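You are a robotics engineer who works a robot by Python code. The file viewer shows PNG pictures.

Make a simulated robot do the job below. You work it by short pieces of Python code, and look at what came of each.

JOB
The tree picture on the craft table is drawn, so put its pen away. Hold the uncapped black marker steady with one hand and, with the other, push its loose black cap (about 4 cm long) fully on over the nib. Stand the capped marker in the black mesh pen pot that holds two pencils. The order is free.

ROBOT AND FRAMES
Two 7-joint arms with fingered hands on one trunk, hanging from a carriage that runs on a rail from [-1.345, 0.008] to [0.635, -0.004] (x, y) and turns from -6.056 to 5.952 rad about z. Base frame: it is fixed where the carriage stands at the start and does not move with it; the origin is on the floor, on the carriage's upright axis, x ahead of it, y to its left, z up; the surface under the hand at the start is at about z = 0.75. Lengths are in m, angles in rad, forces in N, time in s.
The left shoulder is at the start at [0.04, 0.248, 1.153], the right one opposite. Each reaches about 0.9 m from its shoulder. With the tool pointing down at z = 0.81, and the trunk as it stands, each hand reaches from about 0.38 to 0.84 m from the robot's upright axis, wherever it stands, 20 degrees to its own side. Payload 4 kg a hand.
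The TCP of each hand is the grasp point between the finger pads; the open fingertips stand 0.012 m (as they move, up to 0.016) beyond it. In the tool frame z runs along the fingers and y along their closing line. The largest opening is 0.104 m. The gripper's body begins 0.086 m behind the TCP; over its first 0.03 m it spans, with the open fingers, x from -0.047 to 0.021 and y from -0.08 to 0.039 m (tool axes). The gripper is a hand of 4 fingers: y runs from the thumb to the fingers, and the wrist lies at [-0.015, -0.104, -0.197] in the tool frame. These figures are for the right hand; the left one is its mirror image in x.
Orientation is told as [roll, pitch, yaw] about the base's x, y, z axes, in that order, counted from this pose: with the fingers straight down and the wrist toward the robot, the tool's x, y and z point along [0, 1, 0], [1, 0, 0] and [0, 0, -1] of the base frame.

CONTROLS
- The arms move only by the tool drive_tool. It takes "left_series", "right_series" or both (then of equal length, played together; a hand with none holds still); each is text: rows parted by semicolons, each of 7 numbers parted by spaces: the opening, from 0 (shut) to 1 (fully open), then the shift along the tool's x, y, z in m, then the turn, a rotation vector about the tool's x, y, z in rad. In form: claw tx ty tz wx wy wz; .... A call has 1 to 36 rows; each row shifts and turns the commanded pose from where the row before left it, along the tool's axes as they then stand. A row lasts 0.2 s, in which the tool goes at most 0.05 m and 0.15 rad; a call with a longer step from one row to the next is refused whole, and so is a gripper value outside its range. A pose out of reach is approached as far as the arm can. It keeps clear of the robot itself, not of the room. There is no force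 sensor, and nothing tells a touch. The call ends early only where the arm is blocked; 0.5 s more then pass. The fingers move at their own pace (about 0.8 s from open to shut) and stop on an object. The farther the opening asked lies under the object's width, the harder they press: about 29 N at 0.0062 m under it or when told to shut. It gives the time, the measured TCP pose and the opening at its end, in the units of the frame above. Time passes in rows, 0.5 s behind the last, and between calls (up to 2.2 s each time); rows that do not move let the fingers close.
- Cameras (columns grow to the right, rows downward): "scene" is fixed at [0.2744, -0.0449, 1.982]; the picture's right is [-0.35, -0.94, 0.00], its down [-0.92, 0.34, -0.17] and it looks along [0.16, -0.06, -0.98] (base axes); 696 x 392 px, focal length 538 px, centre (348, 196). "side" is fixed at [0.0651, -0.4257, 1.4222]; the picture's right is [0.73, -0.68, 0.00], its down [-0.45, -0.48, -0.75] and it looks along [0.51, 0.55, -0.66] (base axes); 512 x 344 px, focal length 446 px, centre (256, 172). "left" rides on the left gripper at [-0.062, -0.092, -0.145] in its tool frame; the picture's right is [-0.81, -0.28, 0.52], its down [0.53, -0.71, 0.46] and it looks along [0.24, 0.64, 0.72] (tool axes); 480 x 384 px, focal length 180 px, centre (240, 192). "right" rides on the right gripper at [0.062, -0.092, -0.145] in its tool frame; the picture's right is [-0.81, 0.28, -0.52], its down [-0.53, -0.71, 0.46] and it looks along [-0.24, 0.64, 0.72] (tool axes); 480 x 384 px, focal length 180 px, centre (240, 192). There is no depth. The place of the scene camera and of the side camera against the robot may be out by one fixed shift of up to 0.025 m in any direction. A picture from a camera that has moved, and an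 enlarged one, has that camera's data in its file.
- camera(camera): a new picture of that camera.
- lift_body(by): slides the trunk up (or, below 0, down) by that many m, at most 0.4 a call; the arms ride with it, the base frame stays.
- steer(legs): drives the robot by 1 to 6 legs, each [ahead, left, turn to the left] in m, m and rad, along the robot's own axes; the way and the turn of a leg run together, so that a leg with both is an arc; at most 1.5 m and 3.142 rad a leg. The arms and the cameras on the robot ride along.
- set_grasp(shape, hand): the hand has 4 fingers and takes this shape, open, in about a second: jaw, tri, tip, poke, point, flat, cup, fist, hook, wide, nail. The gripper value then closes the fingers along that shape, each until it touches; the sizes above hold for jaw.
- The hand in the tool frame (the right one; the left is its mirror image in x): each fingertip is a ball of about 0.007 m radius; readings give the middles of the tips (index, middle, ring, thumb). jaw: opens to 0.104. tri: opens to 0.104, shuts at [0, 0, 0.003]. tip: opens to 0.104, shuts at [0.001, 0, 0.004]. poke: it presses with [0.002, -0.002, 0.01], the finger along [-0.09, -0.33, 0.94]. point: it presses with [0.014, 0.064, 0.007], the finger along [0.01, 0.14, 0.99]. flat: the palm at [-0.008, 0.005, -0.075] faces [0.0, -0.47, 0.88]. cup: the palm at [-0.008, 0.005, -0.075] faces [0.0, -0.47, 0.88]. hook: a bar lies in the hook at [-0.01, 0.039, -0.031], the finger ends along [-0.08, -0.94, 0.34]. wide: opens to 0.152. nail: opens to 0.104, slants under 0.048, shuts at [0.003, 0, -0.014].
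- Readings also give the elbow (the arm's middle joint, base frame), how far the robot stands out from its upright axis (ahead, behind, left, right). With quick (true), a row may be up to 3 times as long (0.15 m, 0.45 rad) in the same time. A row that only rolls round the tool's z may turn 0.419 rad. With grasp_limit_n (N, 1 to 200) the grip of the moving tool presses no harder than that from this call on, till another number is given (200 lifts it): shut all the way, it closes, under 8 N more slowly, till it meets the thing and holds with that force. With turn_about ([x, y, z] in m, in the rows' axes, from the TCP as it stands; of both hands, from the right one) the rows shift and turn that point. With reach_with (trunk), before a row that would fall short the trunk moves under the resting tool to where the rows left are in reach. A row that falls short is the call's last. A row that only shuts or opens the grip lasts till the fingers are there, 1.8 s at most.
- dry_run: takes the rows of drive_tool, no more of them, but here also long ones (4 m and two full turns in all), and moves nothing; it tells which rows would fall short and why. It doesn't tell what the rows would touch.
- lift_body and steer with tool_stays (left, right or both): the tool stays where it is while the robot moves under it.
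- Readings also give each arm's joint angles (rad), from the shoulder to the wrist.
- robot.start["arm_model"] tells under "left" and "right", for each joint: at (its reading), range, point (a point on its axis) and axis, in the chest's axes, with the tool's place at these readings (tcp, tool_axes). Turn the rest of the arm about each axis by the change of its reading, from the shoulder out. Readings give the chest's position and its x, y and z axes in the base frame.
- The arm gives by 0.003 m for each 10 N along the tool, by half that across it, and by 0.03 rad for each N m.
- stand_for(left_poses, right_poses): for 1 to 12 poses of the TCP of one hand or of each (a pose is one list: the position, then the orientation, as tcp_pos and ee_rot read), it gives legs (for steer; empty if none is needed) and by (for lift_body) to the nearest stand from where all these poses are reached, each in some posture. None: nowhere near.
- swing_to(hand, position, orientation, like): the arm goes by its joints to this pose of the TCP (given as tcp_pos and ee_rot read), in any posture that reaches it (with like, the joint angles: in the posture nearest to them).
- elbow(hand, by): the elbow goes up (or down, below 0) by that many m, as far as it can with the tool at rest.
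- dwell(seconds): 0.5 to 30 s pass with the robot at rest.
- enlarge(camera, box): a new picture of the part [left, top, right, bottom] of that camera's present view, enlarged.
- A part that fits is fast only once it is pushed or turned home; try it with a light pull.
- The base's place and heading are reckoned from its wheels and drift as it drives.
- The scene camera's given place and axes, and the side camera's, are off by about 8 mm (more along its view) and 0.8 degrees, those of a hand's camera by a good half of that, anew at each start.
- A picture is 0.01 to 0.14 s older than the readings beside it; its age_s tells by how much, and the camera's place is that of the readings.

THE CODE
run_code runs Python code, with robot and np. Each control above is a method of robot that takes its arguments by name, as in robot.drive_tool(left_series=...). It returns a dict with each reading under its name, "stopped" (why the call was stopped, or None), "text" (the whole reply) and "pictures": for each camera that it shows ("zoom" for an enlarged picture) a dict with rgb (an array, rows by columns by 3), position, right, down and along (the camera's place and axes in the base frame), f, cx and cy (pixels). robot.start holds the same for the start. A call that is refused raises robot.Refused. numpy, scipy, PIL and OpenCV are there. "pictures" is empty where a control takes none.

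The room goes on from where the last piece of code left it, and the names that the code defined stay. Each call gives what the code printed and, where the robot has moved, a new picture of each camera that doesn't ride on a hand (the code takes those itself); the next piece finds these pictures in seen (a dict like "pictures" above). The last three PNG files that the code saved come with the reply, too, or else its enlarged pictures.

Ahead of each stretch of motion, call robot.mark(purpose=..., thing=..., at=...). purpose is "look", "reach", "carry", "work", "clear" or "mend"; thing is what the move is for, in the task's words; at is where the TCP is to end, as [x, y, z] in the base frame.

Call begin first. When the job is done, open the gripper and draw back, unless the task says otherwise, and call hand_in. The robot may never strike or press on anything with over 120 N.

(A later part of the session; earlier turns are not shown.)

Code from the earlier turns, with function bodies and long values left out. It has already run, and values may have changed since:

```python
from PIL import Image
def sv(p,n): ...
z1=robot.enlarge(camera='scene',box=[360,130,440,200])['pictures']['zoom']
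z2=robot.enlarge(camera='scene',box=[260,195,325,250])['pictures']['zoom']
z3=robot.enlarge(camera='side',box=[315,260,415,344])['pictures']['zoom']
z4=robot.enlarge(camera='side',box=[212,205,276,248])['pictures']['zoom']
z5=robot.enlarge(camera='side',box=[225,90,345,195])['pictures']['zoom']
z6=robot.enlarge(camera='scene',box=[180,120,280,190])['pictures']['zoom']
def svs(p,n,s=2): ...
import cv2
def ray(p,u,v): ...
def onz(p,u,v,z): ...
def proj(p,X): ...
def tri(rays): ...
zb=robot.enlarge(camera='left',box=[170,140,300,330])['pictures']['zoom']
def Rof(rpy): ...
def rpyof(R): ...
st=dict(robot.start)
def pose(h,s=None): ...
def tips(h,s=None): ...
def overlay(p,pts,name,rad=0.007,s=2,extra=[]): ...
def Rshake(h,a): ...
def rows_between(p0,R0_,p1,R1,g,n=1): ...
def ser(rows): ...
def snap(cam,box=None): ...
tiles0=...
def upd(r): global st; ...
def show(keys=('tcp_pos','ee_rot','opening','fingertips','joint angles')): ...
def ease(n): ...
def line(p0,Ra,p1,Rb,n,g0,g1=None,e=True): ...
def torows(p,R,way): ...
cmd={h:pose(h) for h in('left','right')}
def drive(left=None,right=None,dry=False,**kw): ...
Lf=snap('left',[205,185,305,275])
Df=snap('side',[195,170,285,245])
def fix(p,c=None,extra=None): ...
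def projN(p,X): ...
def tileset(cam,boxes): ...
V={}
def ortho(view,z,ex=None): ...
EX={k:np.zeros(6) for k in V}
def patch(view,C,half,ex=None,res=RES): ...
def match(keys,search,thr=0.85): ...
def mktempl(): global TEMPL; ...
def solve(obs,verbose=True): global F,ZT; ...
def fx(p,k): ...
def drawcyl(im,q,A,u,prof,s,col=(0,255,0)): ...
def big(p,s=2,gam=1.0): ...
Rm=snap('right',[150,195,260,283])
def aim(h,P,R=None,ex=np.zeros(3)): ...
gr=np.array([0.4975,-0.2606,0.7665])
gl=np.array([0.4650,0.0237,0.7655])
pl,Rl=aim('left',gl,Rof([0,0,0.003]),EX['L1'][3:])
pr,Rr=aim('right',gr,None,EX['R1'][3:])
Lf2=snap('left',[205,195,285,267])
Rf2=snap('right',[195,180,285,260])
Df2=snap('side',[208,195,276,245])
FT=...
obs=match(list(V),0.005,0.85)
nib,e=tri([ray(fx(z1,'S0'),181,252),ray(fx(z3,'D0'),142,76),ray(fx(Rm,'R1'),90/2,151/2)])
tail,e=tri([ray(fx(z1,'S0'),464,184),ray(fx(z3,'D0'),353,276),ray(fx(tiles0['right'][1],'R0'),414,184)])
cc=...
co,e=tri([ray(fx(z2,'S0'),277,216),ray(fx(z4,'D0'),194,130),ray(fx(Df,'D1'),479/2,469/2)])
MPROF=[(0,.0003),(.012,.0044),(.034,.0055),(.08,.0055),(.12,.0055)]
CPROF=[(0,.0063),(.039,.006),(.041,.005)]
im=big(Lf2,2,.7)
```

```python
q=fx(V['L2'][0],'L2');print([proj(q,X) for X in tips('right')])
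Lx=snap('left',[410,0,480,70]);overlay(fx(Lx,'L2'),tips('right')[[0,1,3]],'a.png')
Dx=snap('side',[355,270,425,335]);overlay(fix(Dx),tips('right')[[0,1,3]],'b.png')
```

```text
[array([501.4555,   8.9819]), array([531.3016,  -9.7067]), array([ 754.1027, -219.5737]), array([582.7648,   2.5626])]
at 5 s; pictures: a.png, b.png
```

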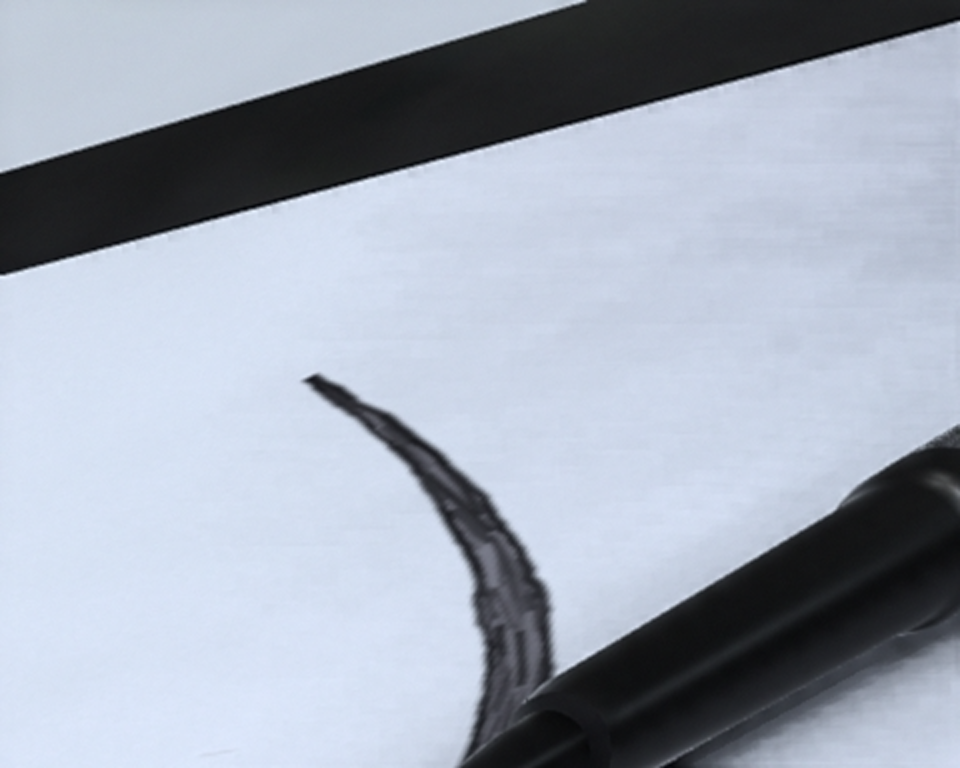

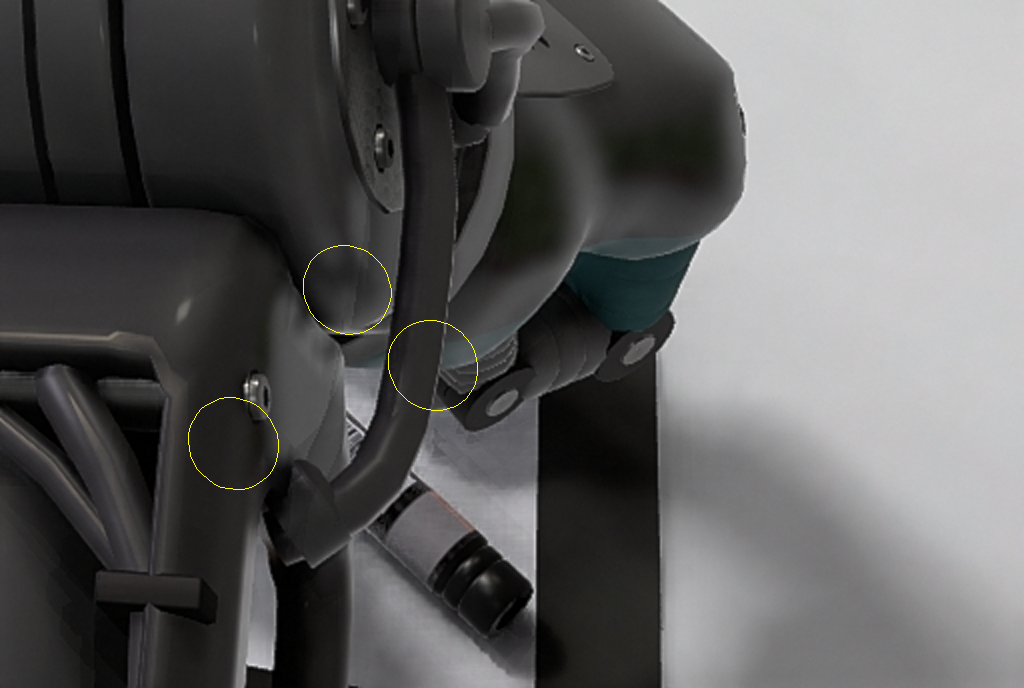

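```python
robot.mark(purpose='reach',thing='black marker (right hand) and its cap (left hand)',at=[0.4965,-0.2595,0.762])
pl=cmd['left'][0]+[0,0,-0.0057];pr=cmd['right'][0]+[-0.004,0,-0.0033]
Rl=cmd['left'][1];Rr=cmd['right'][1]
wl=line(*cmd['left'],pl,Rl,2,.28)+[(pl,Rl,.28),(pl,Rl,0)]
wr=line(*cmd['right'],pr,Rr,2,.26)+[(pr,Rr,.26),(pr,Rr,0)]
r=drive(left=wl,right=wr,grasp_limit_n=15)
show(('fingertips',))
Lf3=snap('left',[205,195,285,267]);Rf3=snap('right',[195,180,285,260]);Df3=snap('side',[208,195,276,245])
Image.fromarray(big(Lf3,2,.7)).save('a.png');Image.fromarray(big(Rf3,2,.7)).save('b.png');Image.fromarray(big(Df3,2,.7)).save('c.png')
```

```text
left pos [0.4674 0.0259 0.7622] err [0.0004 0.     0.0013] roterr [-0.     0.004  0.002] open 0.0056
right pos [ 0.4959 -0.2611  0.7647] err [0.002  0.0008 0.0025] roterr [-0.003   0.0003 -0.    ] open 0.0084
t 7.5 stopped None
t 7.5 stopped None
  left fingertips [[-0.0094, 0.0077, 0.004], [0.0092, 0.0097, 0.0045], [0.0246, -0.007, -0.057], [0.0011, -0.0132, 0.0026]]
  right fingertips [[0.0078, 0.0078, 0.0045], [-0.0098, 0.0077, 0.0023], [-0.0255, -0.0071, -0.0575], [-0.0004, -0.0132, 0.0029]]
at 7 s; pictures: scene, side, a.png, b.png, c.png
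```

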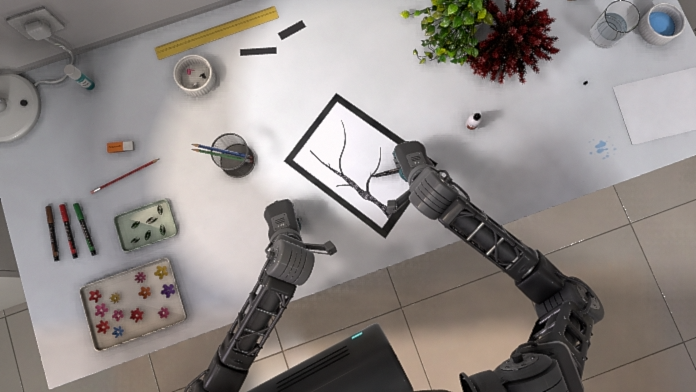

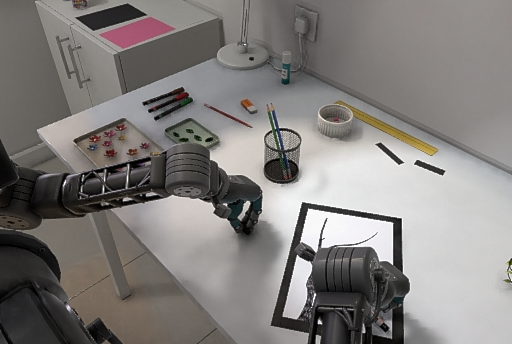

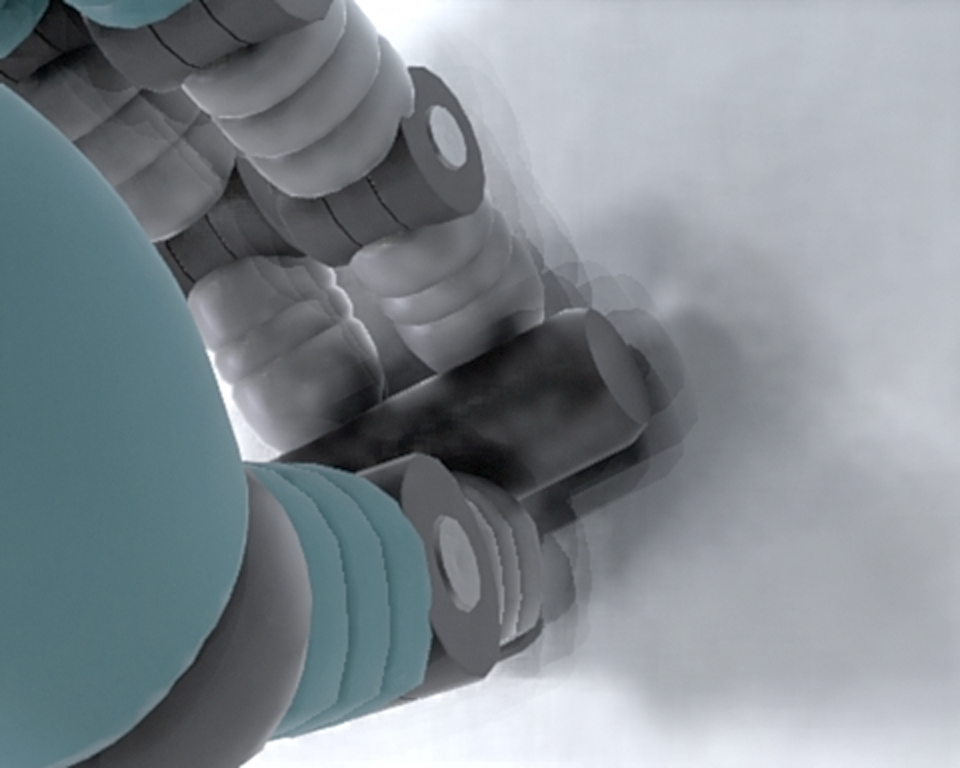

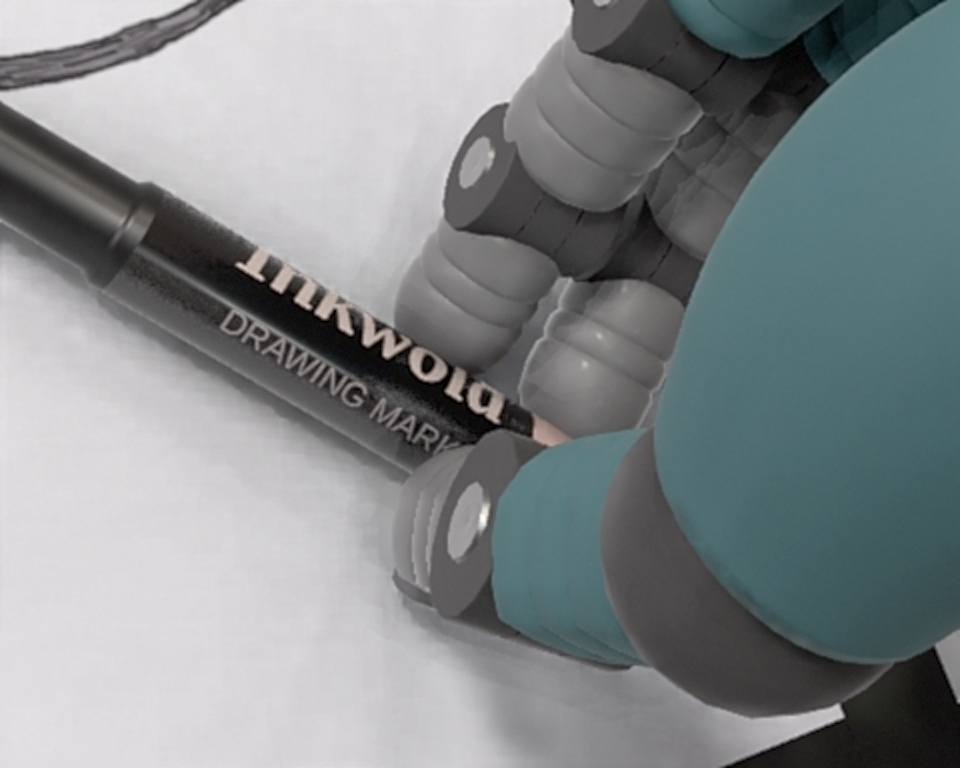

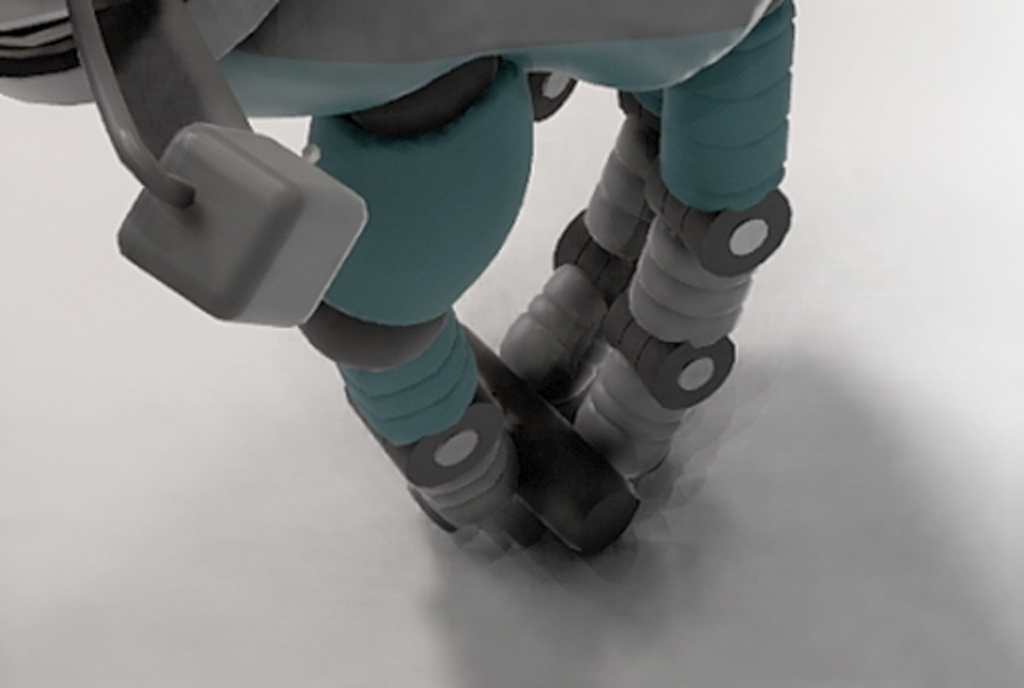

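```python
robot.mark(purpose='carry',thing='black marker and its cap',at=[0.496,-0.26,0.81])
def lift(h,ds,g): 
    p,R=cmd[h];return [(p+[0,0,d],R,g) for d in np.cumsum(ds)]
ds=[.005,.008,.012,.015,.010]
r=drive(left=lift('left',ds,0),right=lift('right',ds,0))
show(('fingertips',))
Lf4=snap('left',[205,195,285,267]);Rf4=snap('right',[150,165,285,273]);Df4=snap('side',[200,170,268,220])
Image.fromarray(big(Lf4,2,.7)).save('a.png');Image.fromarray(big(Rf4,2,.7)).save('b.png');Image.fromarray(big(Df4,2,.7)).save('c.png')
```

```text
left pos [0.465  0.0276 0.8125] err [-0.002   0.0017  0.0016] roterr [0.002 0.002 0.002] open 0.0042
right pos [ 0.4946 -0.2616  0.813 ] err [0.0007 0.0003 0.0008] roterr [-0.003   0.0003 -0.    ] open 0.0066
t 9.0 stopped None
t 9.0 stopped None
  left fingertips [[-0.0094, 0.0077, 0.004], [0.0095, 0.0095, 0.0043], [0.0242, -0.0035, -0.0661], [0.001, -0.0126, 0.0033]]
  right fingertips [[0.0081, 0.009, 0.0043], [-0.0101, 0.0079, 0.0043], [-0.0244, -0.0055, -0.0649], [0.0, -0.0121, 0.003]]
at 9 s; pictures: scene, side, a.png, b.png, c.png
```

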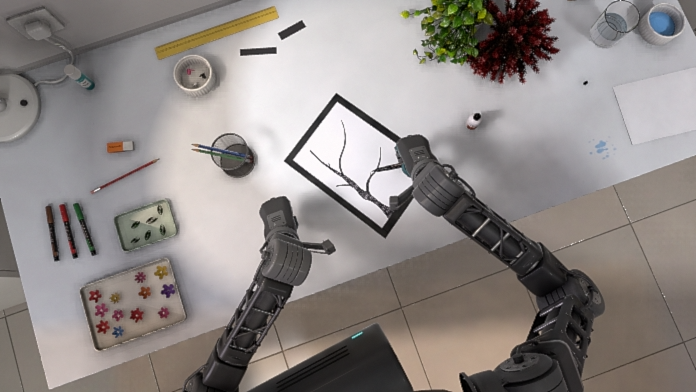

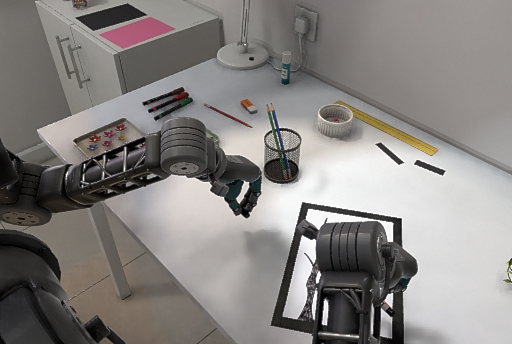

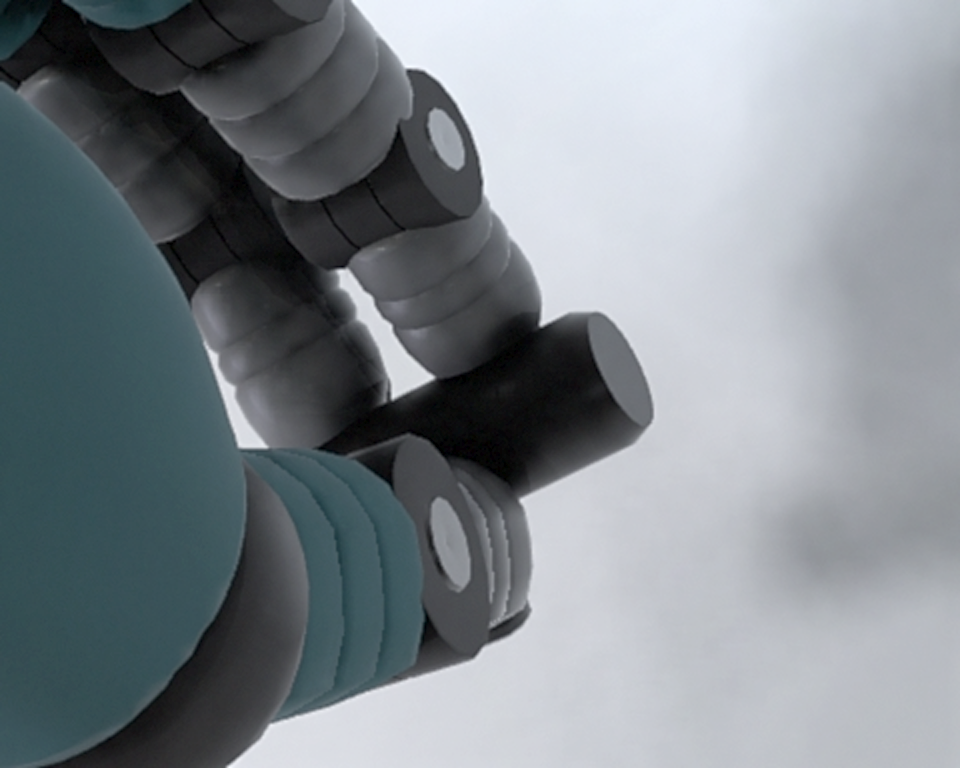

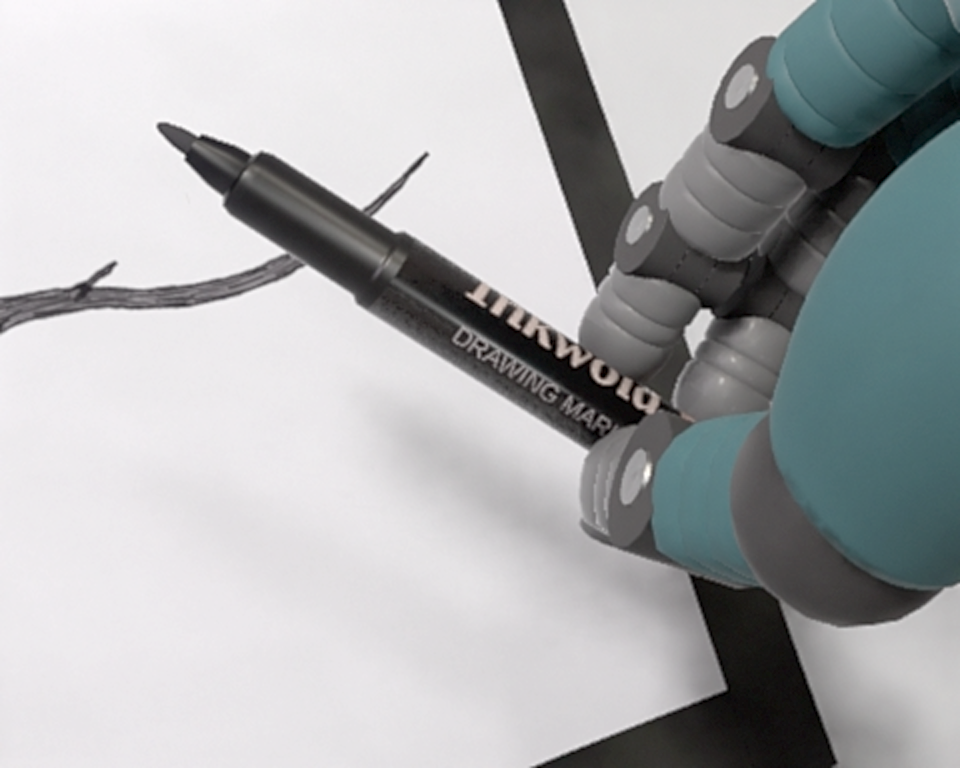

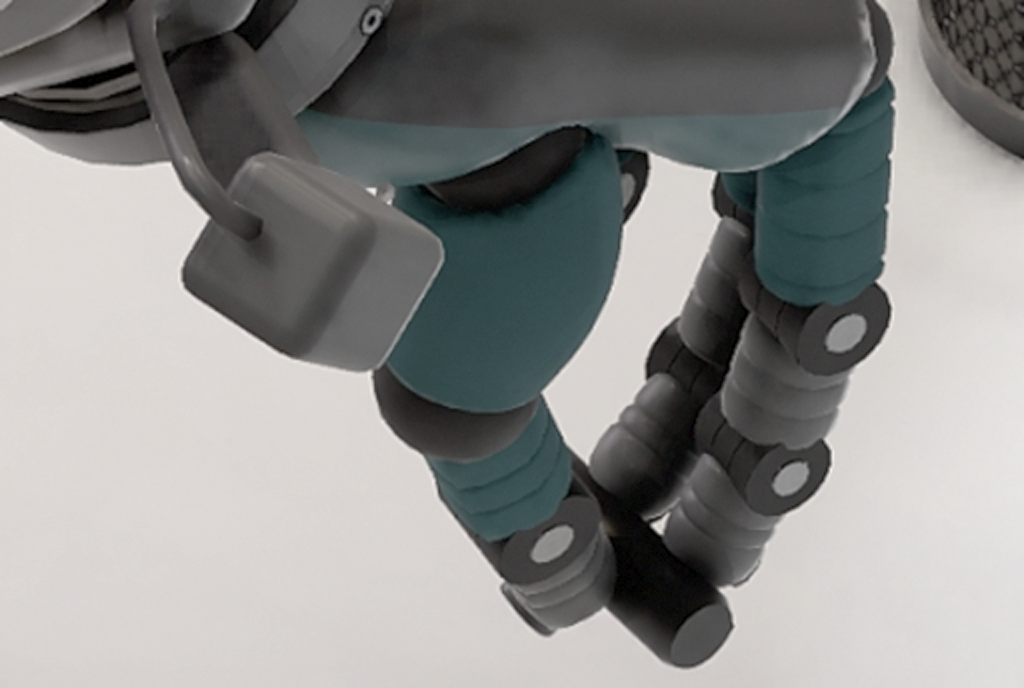

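```python
def totool(h,X,s=None):
    p,R=pose(h,s);return R.T@(np.array(X)-p)
for n,a,b in(('cap end',(624,371),(700,636)),('index',(468,307),(715,538)),('middle',(312,385),(638,470)),('thumb',(450,538),(562,578))):
    X,e=tri([ray(fix(Lf4),a[0]/2,a[1]/2),ray(fix(Df4),b[0]/2,b[1]/2)]);print(n,totool('left',X),e)
for n,a,b in(('cap end',(619,369),(609,521)),('index',(470,303),(622,432)),('middle',(308,383),(547,360)),('thumb',(460,555),(470,492))):
    X,e=tri([ray(fix(Lf3),a[0]/2,a[1]/2),ray(fix(Df3),b[0]/2,b[1]/2)]);print(n,totool('left',X,Lf3['st']),e)
q=fix(snap('left'));print([proj(q,X) for X in tips('right')])
q=fix(snap('right'));print([proj(q,X) for X in tips('left')])
overlay(fix(Lf4),tips('left')[[0,1,3]],'a.png');overlay(fix(Df4),tips('left')[[0,1,3]],'b.png')
```

```text
cap end [-0.0194 -0.0034  0.0073] [0.0002 0.0002]
index [-0.0086  0.0092  0.0048] [0.0001 0.0001]
middle [0.0092 0.0108 0.0051] [0.0004 0.0004]
thumb [ 0.0011 -0.0102  0.006 ] [0.0009 0.0009]
cap end [-0.0193 -0.0046  0.0054] [0.0001 0.0001]
index [-0.009   0.0078  0.0037] [0.0002 0.0002]
middle [0.0098 0.01   0.0045] [0.0004 0.0004]
thumb [ 0.0056 -0.0084  0.0159] [0.001 0.001]
[array([535.6383,   3.6707]), array([572.8055, -16.617 ]), array([ 844.444 , -305.8956]), array([593.5959,  -4.7378])]
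[array([-303.2022,   18.3822]), array([-377.9672,  -16.8193]), array([-3745.1723, -1788.0469]), array([-480.9327,    3.4854])]
at 9 s; pictures: a.png, b.png
```

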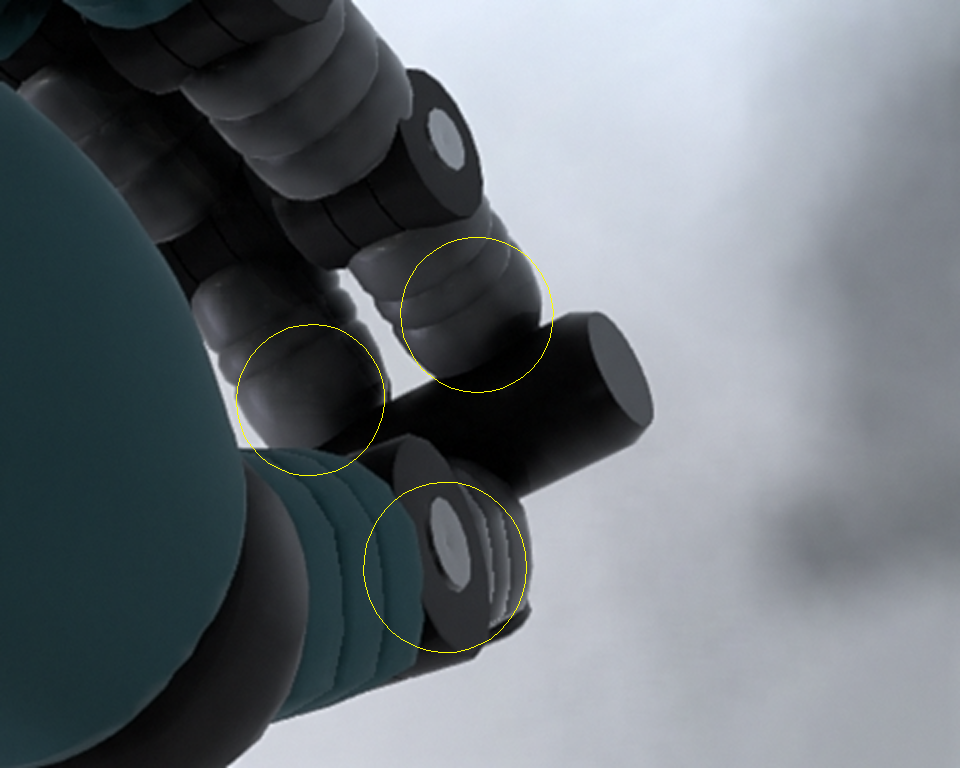

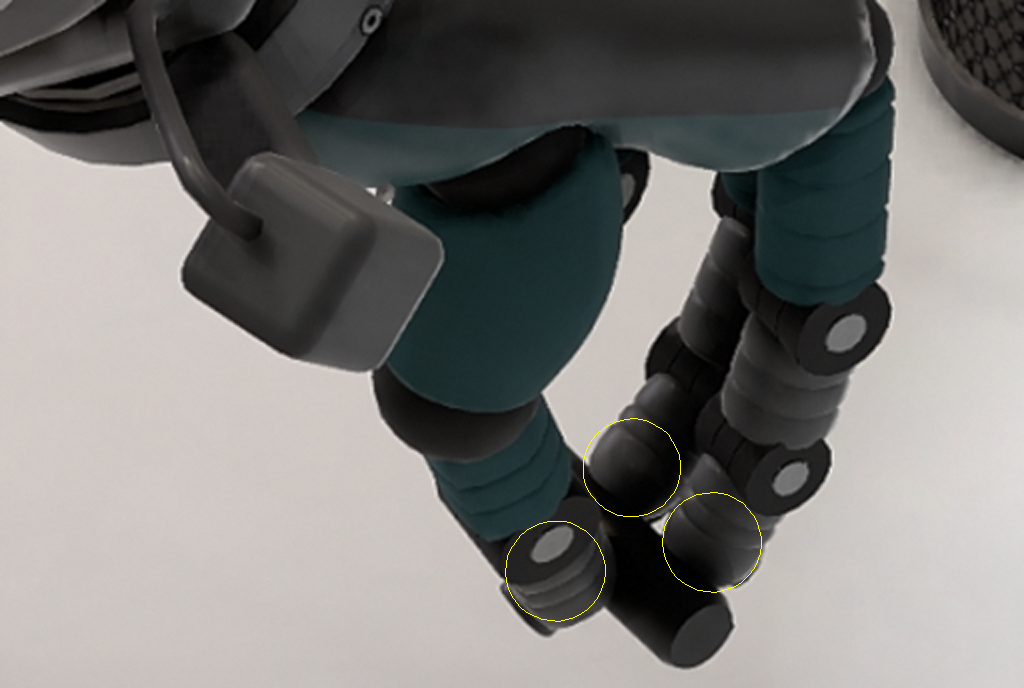

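```python
a=np.radians(65)
Rmr=Rshake('right',a);Rml=Rshake('left',-a)
AX=np.array([0.50,-0.06])
mr=np.r_[AX,0.91]-Rmr@[0,-0.003,0.006];ml=np.r_[AX,1.032]-Rml@[0,-0.001,0.006]
n=15
wr=line(*cmd['right'],mr,Rmr,n,0);wl=line(*cmd['left'],ml,Rml,n,0)
z0=cmd['left'][0][2];s=ease(n)
wl=[(np.r_[p[:2],z0+(ml[2]-z0)*(1-(1-u)**1.6)],R,g) for (p,R,g),u in zip(wl,s)]
z0=cmd['right'][0][2]
wr=[(np.r_[p[:2],z0+(mr[2]-z0)*(1-(1-u)**1.3)],R,g) for (p,R,g),u in zip(wr,s)]
for (p,R,_),(p2,R2,_) in zip(wr,wl):
    nb=p+R@[0.08,-.003,.006];print(round(np.linalg.norm(nb-(p2+R2@[.0215,0,.006])),3),round(np.linalg.norm(nb-(p2+R2@[.009,.01,.004])),3),end=' | ')
d=drive(left=wl,right=wr,dry=True);print(d['text'])
if 'every row is in reach' in d['text']:
    robot.mark(purpose='carry',thing='black cap over the nib of the black marker',at=[float(v) for v in ml])
    r=drive(left=wl,right=wr);print(r['text'])
    svs(snap('left'),'a.png');svs(snap('right'),'b.png')
```

```text
0.221 0.207 | 0.207 0.194 | 0.191 0.179 | 0.173 0.162 | 0.154 0.144 | 0.134 0.126 | 0.115 0.109 | 0.096 0.093 | 0.079 0.078 | 0.062 0.065 | 0.048 0.055 | 0.036 0.046 | 0.028 0.04 | 0.022 0.037 | 0.021 0.035 | every row is in reach
left fingertips at the last pose, as now bent (base frame): [[0.507, -0.054, 1.04], [0.508, -0.054, 1.022], [0.467, 0.004, 1.006], [0.489, -0.062, 1.03]]
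right fingertips at the last pose, as now bent (base frame): [[0.511, -0.066, 0.919], [0.51, -0.066, 0.901], [0.469, -0.123, 0.886], [0.492, -0.058, 0.911]]
left pos [ 0.4992 -0.0546  1.0294] err [ 0.0008 -0.0005 -0.0026] roterr [-0.0025 -0.0023 -0.0003] open 0.0034
right pos [ 0.5011 -0.0678  0.9122] err [ 0.0009 -0.0011  0.0022] roterr [-0.0015 -0.0037 -0.0027] open 0.0065
t 12.5 stopped None
clock: 12.5
left_tcp_pos: [0.4992, -0.0546, 1.0294]
left_ee_rot: [-1.574, -0.001, 0.436]
left_opening: 0.0034
left_shape: tri
left_fingertips: [[-0.0094, 0.0077, 0.004], [0.0099, 0.0079, 0.0039], [0.0242, -0.0035, -0.0661], [0.0002, -0.0118, 0.0028]]
left_joint angles: [0.112, 0.185, -0.637, 2.224, -0.222, -0.672, 1.963]
left_elbow: [0.1008, 0.293, 0.8357]
right_tcp_pos: [0.5011, -0.0678, 0.9122]
right_ee_rot: [1.571, -0.004, -0.439]
right_opening: 0.0065
right_shape: tri
right_fingertips: [[0.0081, 0.009, 0.0043], [-0.0101, 0.0079, 0.0043], [-0.0251, -0.0034, -0.0658], [-0.0004, -0.0121, 0.0014]]
right_joint angles: [-0.25, 0.192, -0.237, 2.124, 0.724, -0.311, 0.993]
right_elbow: [-0.0091, -0.3043, 0.8351]
left joints allow a turn about the tool's z of: [5.411, -1.047]
right joints allow a turn about the tool's z of: [0.873, -5.585]
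trunk travel left (down, up): [-0.275, 0.488]
robot x, y, heading: [0.0013, -0.0047, 0.006]
stands out: [0.534, 0.094, 0.365, 0.367]
chest position: [-0.0006, -0.0004, 1.1526]
chest axes: [[1.0, 0.0, -0.0002], [0.0, 1.0, -0.0003], [0.0002, 0.0003, 1.0]]
at 12 s; pictures: scene, side, a.png, b.png
```

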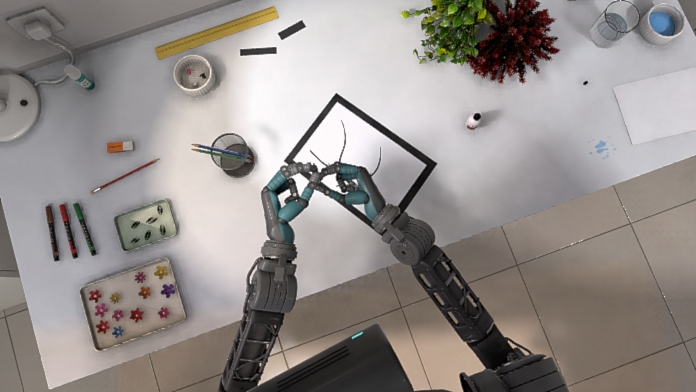

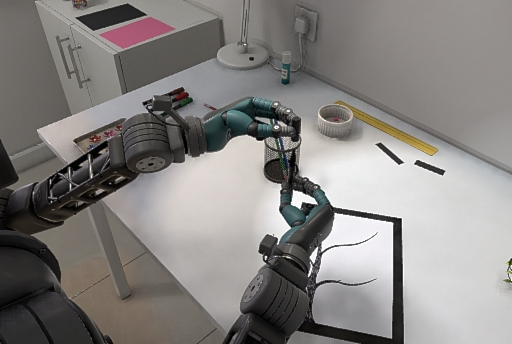

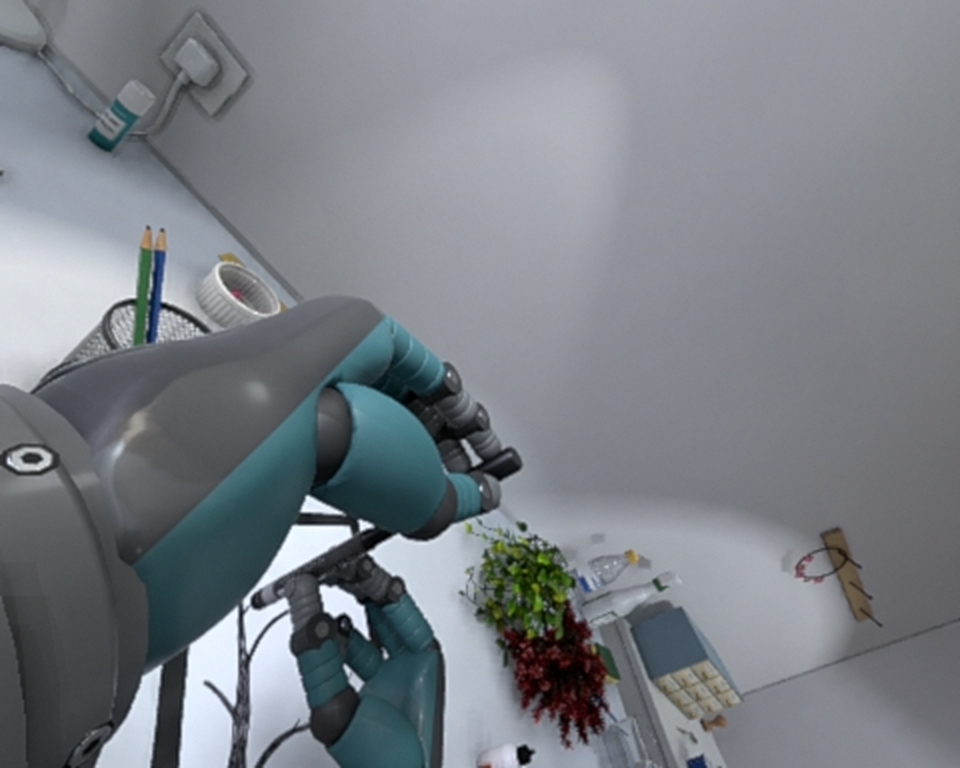

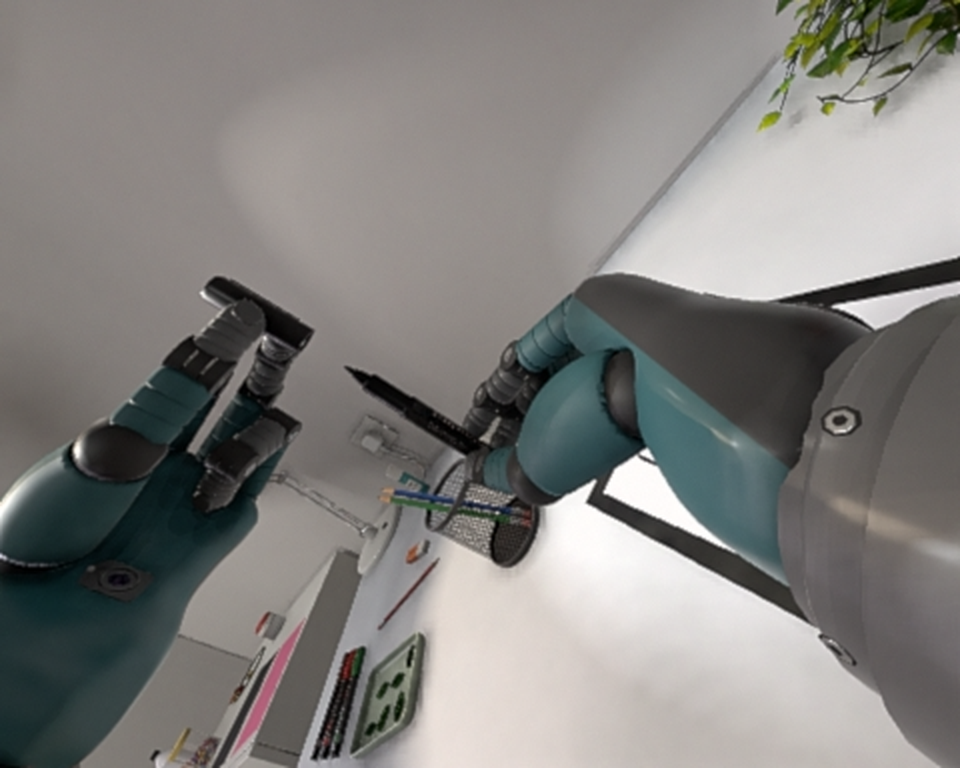

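```python
Ra=snap('right',[90,125,190,205]);Rb=snap('right',[160,165,260,245]);Da=snap('side',[255,108,335,165]);Db=snap('side',[250,155,330,212])
La=snap('left',[205,195,285,267]);Lb=snap('left',[115,245,215,325]);Sa=snap('scene',[275,150,365,205])
Image.fromarray(big(Ra,2,.6)).save('a.png');Image.fromarray(big(Da,2,.6)).save('b.png');Image.fromarray(big(Sa,2,.6)).save('c.png')
```

```text
at 12 s; pictures: a.png, b.png, c.png
```

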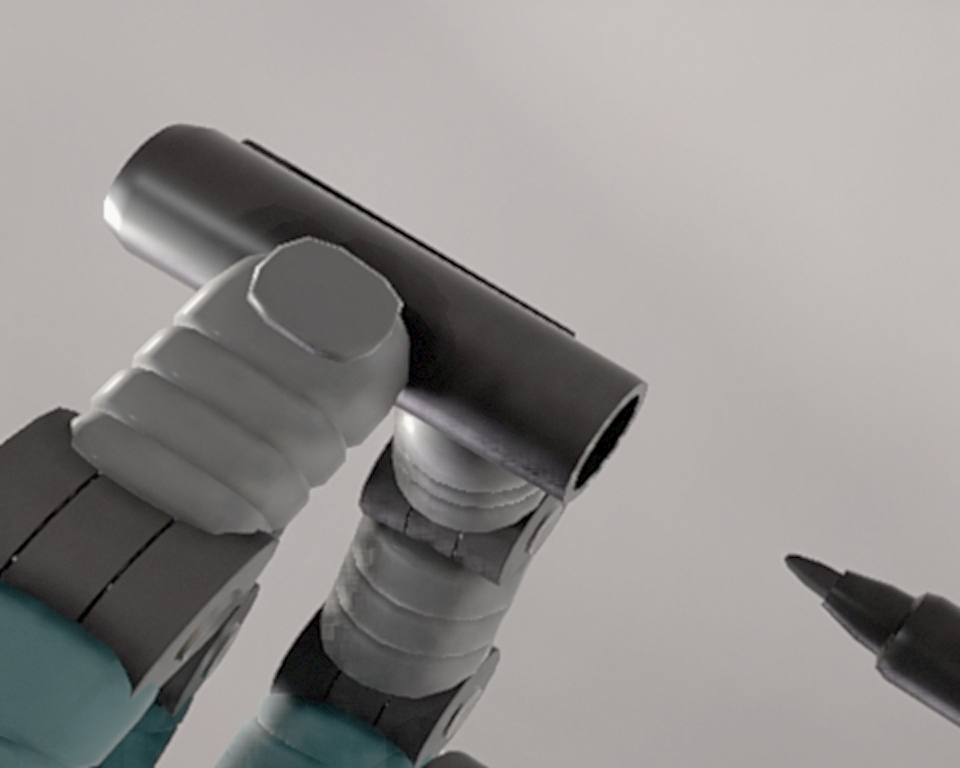

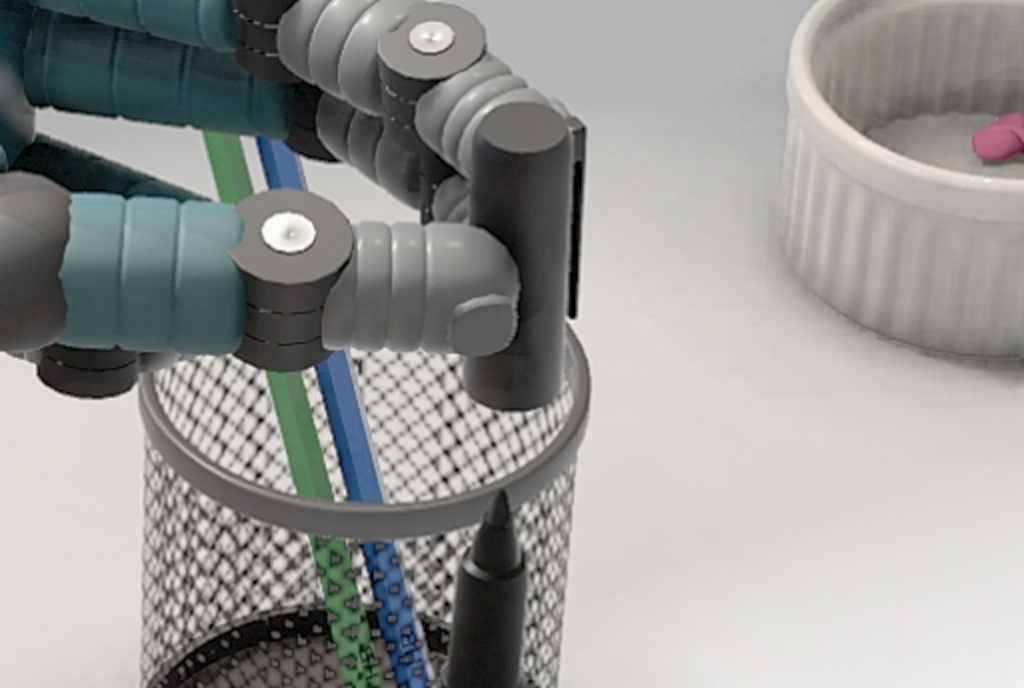

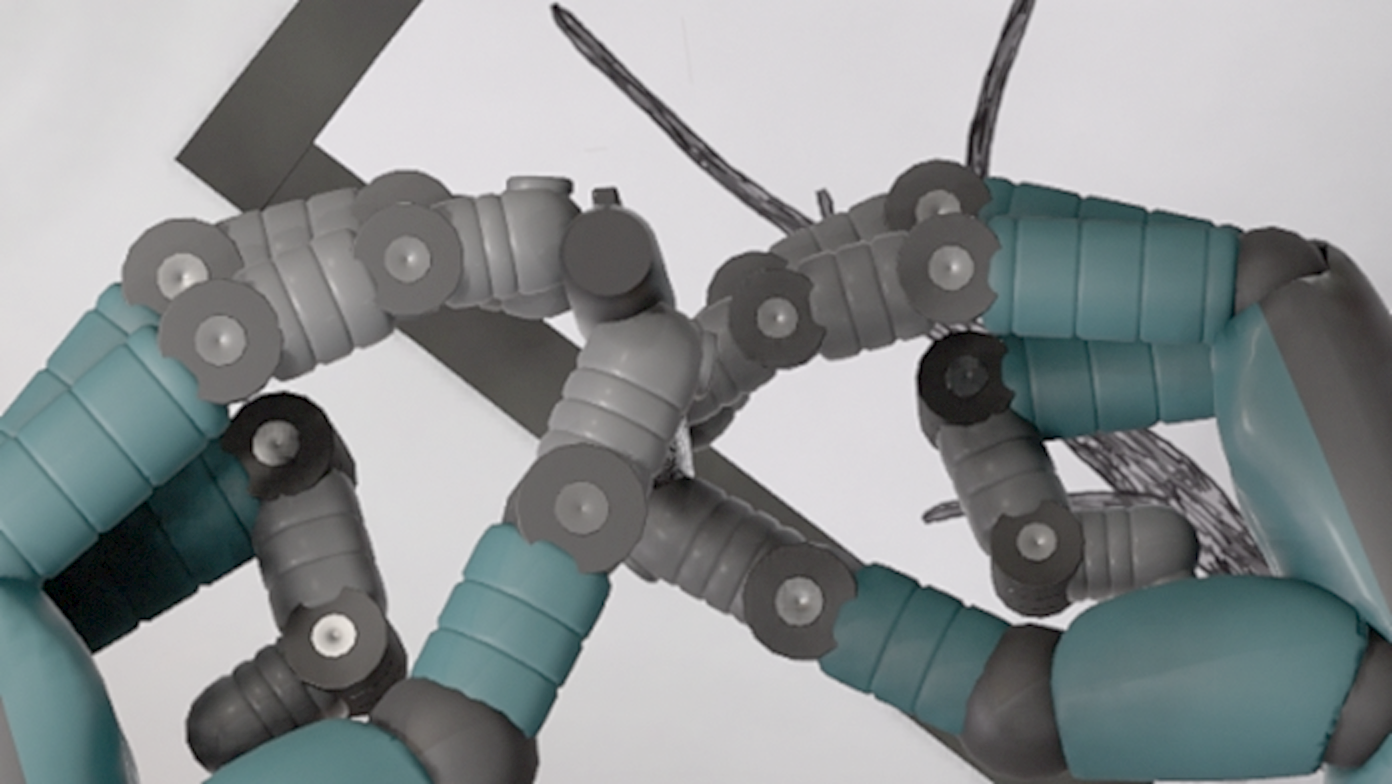

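```python
Image.fromarray(np.hstack([big(La,2,.6),big(Lb,2,.6)])).save('a.png');Image.fromarray(big(Db,2,.6)).save('b.png');Image.fromarray(big(Rb,2,.6)).save('c.png')
```

```text
at 12 s; pictures: a.png, b.png, c.png
```

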